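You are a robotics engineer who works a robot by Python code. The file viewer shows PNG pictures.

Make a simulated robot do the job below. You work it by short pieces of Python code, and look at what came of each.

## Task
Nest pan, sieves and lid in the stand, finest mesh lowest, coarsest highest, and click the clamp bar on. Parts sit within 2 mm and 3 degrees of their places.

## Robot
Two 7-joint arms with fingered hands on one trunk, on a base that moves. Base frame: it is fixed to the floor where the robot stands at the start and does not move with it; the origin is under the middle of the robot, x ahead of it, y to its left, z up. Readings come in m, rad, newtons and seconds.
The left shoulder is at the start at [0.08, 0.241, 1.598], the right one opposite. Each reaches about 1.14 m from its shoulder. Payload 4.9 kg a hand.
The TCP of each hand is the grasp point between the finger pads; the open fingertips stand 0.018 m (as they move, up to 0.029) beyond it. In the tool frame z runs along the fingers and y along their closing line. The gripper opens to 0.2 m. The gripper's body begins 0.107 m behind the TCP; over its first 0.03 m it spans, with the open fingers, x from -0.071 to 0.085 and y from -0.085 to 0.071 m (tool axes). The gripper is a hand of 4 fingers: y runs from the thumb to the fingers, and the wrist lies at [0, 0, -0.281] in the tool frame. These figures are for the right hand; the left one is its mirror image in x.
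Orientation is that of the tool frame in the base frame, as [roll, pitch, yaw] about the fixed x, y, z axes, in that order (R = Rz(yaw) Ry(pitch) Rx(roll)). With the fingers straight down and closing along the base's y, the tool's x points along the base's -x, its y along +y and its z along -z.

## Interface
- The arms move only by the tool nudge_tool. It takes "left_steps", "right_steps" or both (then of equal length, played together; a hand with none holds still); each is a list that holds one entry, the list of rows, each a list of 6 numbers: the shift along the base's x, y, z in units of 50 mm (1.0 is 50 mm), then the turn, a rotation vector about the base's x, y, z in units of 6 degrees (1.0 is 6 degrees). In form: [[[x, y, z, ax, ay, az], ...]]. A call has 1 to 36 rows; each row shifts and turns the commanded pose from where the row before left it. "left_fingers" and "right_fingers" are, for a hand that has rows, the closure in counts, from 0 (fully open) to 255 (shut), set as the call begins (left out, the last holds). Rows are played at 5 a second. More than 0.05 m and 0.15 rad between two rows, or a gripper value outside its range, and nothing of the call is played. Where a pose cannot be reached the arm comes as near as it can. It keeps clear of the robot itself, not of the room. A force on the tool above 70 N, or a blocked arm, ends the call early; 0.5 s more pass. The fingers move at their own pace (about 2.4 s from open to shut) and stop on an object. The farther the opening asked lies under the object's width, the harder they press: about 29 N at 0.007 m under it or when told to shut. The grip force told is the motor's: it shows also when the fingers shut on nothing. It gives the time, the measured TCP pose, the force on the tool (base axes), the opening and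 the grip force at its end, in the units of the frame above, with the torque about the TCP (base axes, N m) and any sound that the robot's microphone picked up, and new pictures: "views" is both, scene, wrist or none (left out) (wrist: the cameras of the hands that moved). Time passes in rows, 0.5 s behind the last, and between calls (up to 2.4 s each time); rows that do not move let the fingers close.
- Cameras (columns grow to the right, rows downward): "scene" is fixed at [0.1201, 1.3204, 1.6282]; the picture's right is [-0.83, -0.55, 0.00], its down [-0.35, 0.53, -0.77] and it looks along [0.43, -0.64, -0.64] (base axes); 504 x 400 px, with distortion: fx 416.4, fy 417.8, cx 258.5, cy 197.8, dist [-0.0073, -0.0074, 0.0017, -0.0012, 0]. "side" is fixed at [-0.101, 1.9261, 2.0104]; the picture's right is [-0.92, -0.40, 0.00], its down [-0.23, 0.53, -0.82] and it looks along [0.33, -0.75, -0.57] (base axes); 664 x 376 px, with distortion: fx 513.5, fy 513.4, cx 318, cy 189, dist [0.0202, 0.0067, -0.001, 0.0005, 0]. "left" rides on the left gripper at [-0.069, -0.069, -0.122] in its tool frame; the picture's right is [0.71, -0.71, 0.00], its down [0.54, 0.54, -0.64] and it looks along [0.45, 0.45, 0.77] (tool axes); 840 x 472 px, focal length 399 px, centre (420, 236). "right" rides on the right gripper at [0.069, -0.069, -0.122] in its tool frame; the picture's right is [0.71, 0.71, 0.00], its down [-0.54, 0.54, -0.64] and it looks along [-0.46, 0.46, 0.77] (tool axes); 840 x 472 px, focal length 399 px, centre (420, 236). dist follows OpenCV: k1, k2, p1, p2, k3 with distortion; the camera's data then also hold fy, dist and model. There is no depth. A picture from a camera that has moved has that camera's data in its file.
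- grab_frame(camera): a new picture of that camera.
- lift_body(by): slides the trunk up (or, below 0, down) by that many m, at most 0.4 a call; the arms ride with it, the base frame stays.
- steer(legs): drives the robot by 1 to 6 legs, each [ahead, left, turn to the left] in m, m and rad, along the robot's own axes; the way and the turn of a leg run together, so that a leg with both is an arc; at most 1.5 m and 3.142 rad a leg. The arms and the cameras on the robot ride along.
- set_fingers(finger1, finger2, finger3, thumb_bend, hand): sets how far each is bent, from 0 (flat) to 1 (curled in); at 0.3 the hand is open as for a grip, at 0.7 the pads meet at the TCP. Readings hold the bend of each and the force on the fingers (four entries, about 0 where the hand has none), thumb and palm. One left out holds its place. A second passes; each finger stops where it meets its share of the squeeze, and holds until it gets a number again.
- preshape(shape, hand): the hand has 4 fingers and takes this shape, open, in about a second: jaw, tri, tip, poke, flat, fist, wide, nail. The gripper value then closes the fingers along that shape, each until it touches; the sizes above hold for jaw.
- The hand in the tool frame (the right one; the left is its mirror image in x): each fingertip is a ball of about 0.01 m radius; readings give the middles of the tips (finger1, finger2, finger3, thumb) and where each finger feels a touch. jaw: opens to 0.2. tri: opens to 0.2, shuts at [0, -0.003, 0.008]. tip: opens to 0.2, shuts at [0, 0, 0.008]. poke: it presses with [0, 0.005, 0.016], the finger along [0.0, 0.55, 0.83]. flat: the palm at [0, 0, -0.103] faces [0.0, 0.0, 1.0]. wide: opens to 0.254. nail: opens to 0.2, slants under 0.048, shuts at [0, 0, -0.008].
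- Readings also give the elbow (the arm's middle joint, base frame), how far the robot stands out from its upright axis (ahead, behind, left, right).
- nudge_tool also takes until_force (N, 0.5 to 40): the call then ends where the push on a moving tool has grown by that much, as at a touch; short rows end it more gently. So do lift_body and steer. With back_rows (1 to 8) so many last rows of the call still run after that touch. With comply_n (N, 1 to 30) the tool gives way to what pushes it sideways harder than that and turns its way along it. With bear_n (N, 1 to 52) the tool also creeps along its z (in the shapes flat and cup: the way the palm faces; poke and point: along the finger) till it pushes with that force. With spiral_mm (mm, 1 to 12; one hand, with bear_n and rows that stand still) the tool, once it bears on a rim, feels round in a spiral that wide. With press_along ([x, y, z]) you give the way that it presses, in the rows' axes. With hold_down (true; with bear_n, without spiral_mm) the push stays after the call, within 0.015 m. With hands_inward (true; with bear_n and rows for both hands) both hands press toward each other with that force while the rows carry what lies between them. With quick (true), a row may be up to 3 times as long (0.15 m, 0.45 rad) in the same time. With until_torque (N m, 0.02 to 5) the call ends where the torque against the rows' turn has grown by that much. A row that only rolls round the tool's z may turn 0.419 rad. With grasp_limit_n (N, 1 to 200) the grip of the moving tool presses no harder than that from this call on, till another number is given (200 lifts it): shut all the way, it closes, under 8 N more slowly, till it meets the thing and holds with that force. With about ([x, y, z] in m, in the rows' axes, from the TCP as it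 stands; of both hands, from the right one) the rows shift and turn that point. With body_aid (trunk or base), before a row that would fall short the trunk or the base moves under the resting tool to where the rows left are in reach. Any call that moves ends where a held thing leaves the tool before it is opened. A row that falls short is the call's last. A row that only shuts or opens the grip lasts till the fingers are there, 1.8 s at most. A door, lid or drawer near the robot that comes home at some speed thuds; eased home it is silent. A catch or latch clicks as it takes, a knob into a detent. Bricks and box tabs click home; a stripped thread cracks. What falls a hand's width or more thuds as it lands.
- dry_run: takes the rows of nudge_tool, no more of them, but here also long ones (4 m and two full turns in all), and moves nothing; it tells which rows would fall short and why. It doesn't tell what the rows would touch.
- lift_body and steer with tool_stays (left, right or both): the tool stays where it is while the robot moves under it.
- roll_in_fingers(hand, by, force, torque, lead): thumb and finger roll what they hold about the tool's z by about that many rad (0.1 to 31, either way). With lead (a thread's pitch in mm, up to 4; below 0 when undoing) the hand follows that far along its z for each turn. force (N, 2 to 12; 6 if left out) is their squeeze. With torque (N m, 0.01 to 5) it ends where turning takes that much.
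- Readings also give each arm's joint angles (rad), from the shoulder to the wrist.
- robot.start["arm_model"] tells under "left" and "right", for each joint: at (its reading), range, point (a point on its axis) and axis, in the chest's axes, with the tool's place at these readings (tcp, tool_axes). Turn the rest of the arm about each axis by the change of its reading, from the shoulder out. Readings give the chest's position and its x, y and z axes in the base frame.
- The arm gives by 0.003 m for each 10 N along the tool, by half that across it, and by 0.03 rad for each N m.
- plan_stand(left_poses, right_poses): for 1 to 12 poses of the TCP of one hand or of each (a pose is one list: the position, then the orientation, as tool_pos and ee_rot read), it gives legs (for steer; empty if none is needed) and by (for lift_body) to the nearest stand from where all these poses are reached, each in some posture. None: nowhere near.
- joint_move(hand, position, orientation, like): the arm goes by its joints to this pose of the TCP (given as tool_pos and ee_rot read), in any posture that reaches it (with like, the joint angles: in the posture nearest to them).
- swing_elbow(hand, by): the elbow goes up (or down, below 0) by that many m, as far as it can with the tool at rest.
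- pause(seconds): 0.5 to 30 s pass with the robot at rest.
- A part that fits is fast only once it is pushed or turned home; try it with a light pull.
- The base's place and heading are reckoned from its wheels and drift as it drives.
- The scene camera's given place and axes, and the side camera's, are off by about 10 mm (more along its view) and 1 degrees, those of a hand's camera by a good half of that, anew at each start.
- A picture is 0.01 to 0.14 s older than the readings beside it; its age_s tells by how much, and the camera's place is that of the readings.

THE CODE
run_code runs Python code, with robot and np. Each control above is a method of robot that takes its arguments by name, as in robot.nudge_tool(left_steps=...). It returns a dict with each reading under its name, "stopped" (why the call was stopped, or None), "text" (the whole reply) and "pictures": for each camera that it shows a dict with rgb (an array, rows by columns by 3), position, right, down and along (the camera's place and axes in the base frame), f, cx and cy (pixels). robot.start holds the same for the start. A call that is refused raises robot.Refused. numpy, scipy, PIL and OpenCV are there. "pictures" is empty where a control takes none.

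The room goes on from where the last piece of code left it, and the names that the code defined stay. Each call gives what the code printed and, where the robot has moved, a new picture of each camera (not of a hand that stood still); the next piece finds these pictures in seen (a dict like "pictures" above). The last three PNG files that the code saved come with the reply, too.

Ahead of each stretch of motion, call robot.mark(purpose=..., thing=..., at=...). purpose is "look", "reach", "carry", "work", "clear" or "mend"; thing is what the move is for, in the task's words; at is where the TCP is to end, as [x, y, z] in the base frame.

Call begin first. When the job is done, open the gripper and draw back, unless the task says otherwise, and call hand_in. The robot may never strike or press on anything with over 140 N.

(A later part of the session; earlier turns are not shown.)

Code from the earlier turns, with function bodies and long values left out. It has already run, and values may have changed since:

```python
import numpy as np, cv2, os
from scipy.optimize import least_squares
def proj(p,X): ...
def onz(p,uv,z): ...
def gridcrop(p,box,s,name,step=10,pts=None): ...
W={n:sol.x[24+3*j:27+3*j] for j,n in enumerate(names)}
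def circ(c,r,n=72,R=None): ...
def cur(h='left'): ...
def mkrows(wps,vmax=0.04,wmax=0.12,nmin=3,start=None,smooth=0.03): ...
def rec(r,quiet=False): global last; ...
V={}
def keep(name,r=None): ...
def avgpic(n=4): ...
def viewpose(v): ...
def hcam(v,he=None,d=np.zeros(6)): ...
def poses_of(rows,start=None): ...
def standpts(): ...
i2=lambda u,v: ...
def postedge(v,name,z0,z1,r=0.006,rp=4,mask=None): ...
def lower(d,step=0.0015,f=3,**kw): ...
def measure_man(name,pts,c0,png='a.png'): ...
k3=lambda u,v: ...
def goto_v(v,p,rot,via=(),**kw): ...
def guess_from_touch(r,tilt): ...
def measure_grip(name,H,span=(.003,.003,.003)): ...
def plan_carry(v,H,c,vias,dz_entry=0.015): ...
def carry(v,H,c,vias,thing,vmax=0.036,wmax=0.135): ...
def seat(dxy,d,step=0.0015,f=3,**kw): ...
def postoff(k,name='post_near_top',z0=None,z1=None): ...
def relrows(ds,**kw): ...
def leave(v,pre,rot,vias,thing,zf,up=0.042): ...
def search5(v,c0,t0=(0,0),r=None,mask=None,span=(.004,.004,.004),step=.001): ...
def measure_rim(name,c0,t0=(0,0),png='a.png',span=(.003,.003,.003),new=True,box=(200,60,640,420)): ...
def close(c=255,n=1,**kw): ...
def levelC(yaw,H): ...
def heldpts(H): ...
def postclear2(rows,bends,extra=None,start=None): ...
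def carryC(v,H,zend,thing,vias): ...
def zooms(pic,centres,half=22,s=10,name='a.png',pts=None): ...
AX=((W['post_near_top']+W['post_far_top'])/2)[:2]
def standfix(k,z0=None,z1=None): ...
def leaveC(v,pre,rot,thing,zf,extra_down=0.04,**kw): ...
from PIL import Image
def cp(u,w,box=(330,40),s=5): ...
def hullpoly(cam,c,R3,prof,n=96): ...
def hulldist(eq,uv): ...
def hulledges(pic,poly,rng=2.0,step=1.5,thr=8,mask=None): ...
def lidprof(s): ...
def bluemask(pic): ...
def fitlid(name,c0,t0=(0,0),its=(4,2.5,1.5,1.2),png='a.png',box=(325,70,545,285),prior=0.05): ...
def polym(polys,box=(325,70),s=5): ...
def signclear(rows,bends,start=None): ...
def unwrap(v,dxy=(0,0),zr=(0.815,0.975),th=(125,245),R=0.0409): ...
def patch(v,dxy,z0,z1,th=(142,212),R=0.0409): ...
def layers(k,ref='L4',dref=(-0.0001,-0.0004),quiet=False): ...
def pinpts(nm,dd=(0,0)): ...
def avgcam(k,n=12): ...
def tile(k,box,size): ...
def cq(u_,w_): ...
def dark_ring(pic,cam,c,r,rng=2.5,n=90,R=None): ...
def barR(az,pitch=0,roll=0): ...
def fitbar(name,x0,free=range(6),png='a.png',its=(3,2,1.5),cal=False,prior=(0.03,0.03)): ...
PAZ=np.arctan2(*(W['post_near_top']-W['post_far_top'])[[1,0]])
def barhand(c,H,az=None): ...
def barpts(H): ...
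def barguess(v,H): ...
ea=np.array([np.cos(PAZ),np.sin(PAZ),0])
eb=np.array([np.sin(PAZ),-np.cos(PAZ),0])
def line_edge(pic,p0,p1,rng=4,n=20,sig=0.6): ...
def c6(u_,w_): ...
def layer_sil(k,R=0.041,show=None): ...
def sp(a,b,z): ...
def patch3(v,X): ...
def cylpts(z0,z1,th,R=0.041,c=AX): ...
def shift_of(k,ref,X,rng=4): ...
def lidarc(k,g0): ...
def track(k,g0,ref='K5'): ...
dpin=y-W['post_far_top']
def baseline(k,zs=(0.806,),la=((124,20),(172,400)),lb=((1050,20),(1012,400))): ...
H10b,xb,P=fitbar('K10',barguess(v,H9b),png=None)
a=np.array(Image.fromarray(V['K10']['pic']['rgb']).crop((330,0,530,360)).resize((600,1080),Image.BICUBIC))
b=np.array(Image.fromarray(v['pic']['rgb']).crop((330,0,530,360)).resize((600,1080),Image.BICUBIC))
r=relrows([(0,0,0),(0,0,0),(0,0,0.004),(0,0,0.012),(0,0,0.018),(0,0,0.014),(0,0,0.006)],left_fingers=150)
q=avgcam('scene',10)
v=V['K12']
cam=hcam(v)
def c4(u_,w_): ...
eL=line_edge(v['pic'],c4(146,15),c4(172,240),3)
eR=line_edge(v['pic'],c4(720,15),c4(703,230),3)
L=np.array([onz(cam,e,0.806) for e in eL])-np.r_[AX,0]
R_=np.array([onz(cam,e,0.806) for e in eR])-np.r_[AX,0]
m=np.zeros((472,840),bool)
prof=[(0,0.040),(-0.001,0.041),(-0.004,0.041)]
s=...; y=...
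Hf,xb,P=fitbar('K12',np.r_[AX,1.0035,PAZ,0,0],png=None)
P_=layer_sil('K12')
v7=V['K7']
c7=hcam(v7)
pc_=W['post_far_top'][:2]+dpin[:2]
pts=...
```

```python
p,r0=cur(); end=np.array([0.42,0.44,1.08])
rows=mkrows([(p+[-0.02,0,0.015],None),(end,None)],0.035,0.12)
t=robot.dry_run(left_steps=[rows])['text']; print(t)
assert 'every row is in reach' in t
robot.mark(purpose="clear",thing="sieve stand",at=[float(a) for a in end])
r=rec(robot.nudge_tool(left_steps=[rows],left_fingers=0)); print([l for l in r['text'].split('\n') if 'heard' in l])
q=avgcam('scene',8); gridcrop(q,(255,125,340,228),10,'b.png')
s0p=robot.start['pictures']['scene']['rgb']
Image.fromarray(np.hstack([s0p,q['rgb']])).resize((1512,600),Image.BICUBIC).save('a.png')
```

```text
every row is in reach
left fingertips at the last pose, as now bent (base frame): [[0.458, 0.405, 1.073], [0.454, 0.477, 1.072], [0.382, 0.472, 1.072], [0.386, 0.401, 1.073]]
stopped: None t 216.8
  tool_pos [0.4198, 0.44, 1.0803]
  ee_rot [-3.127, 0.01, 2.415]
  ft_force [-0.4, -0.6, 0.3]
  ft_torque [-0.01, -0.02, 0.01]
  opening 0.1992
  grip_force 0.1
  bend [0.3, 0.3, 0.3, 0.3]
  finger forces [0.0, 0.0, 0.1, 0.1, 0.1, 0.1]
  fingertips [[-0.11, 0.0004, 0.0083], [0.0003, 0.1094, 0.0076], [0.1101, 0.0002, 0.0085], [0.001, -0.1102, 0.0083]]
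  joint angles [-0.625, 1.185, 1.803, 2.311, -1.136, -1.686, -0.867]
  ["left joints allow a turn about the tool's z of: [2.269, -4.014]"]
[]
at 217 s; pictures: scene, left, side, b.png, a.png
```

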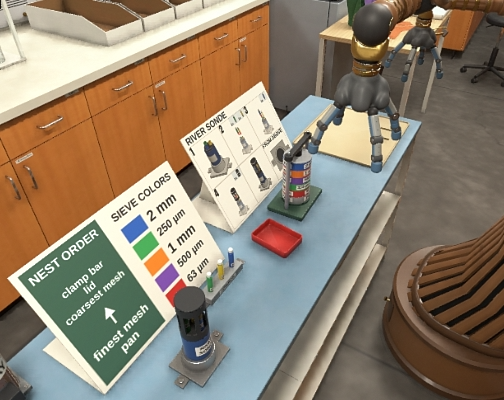

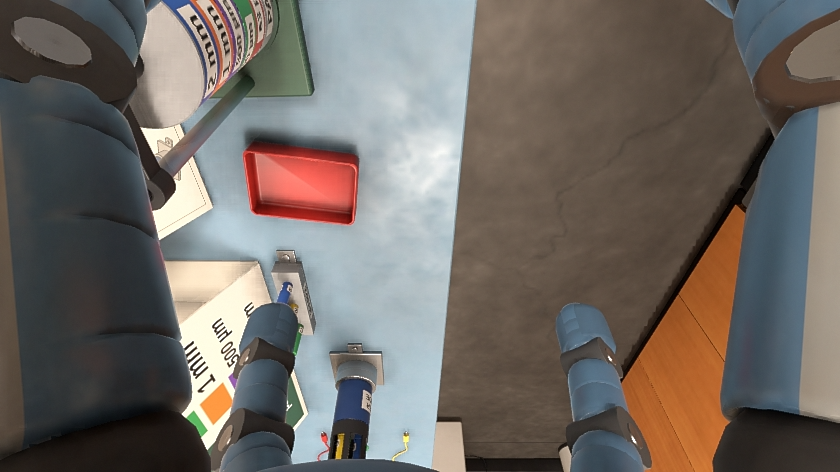

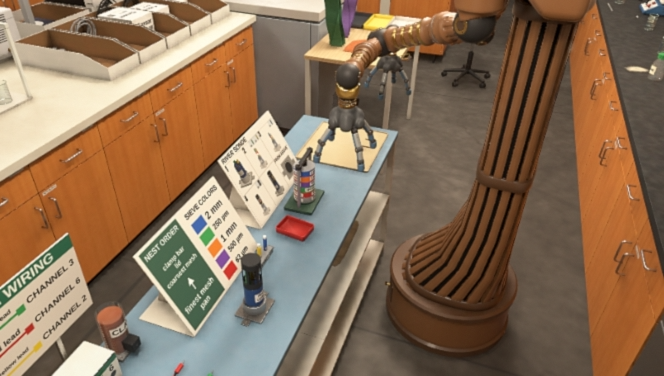

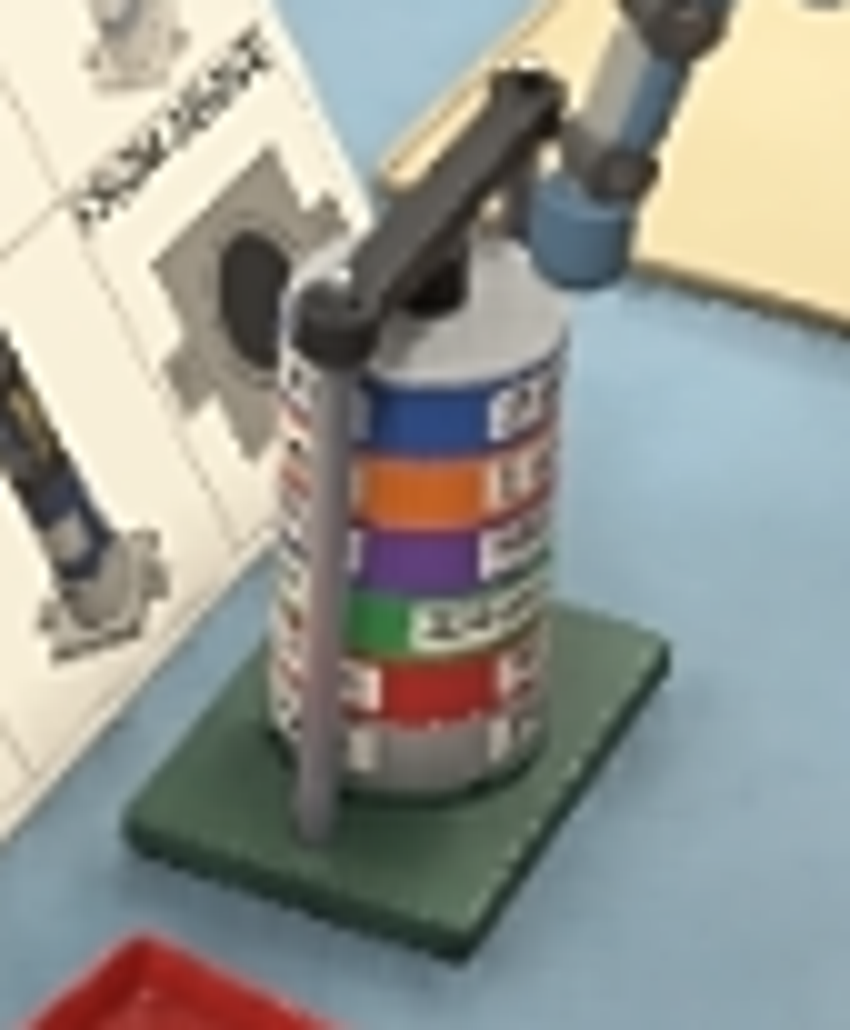

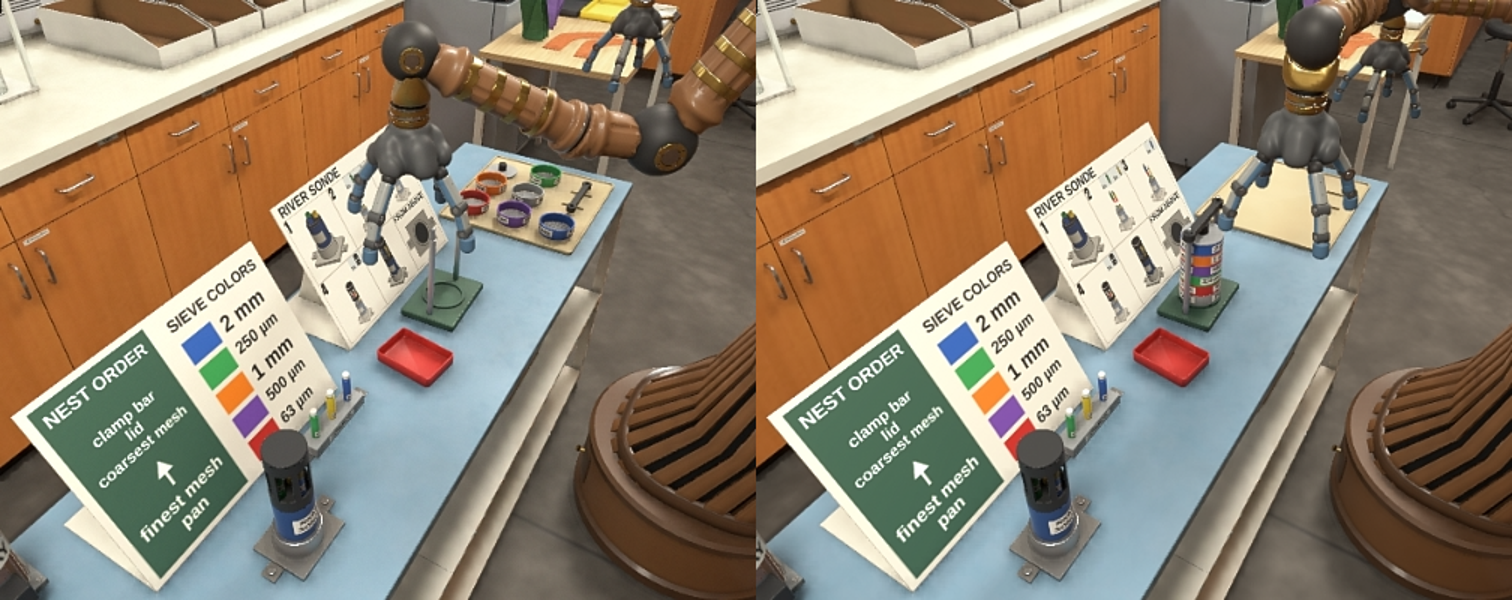

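```python
v=keep('Z9'); v['pic']=avgpic(6)
gridcrop(v['pic'],(115,0,325,225),5,'a.png')
```

```text
at 217 s; pictures: a.png
```

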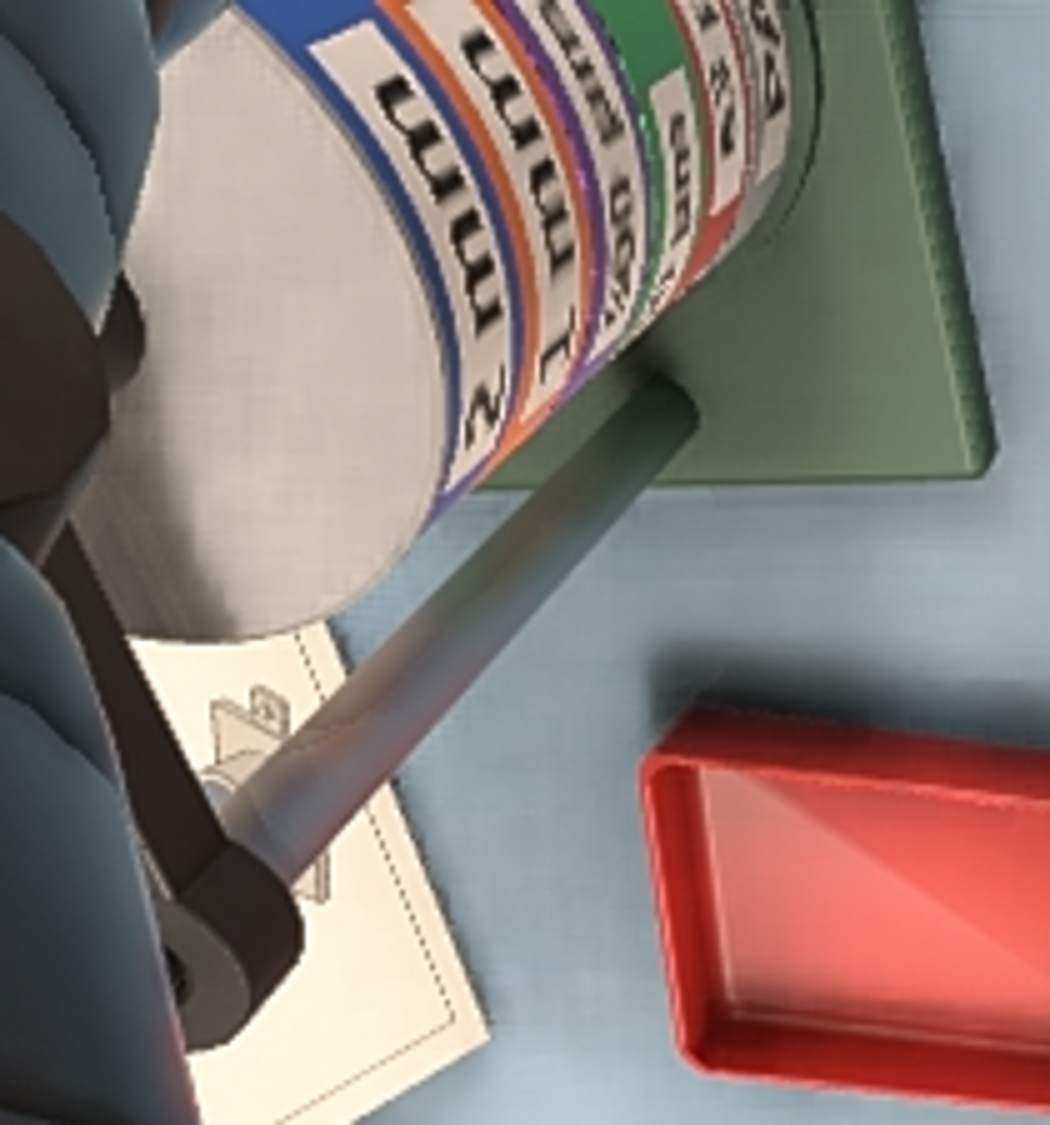

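Request:
hand_in()

```text
Handed in.
```

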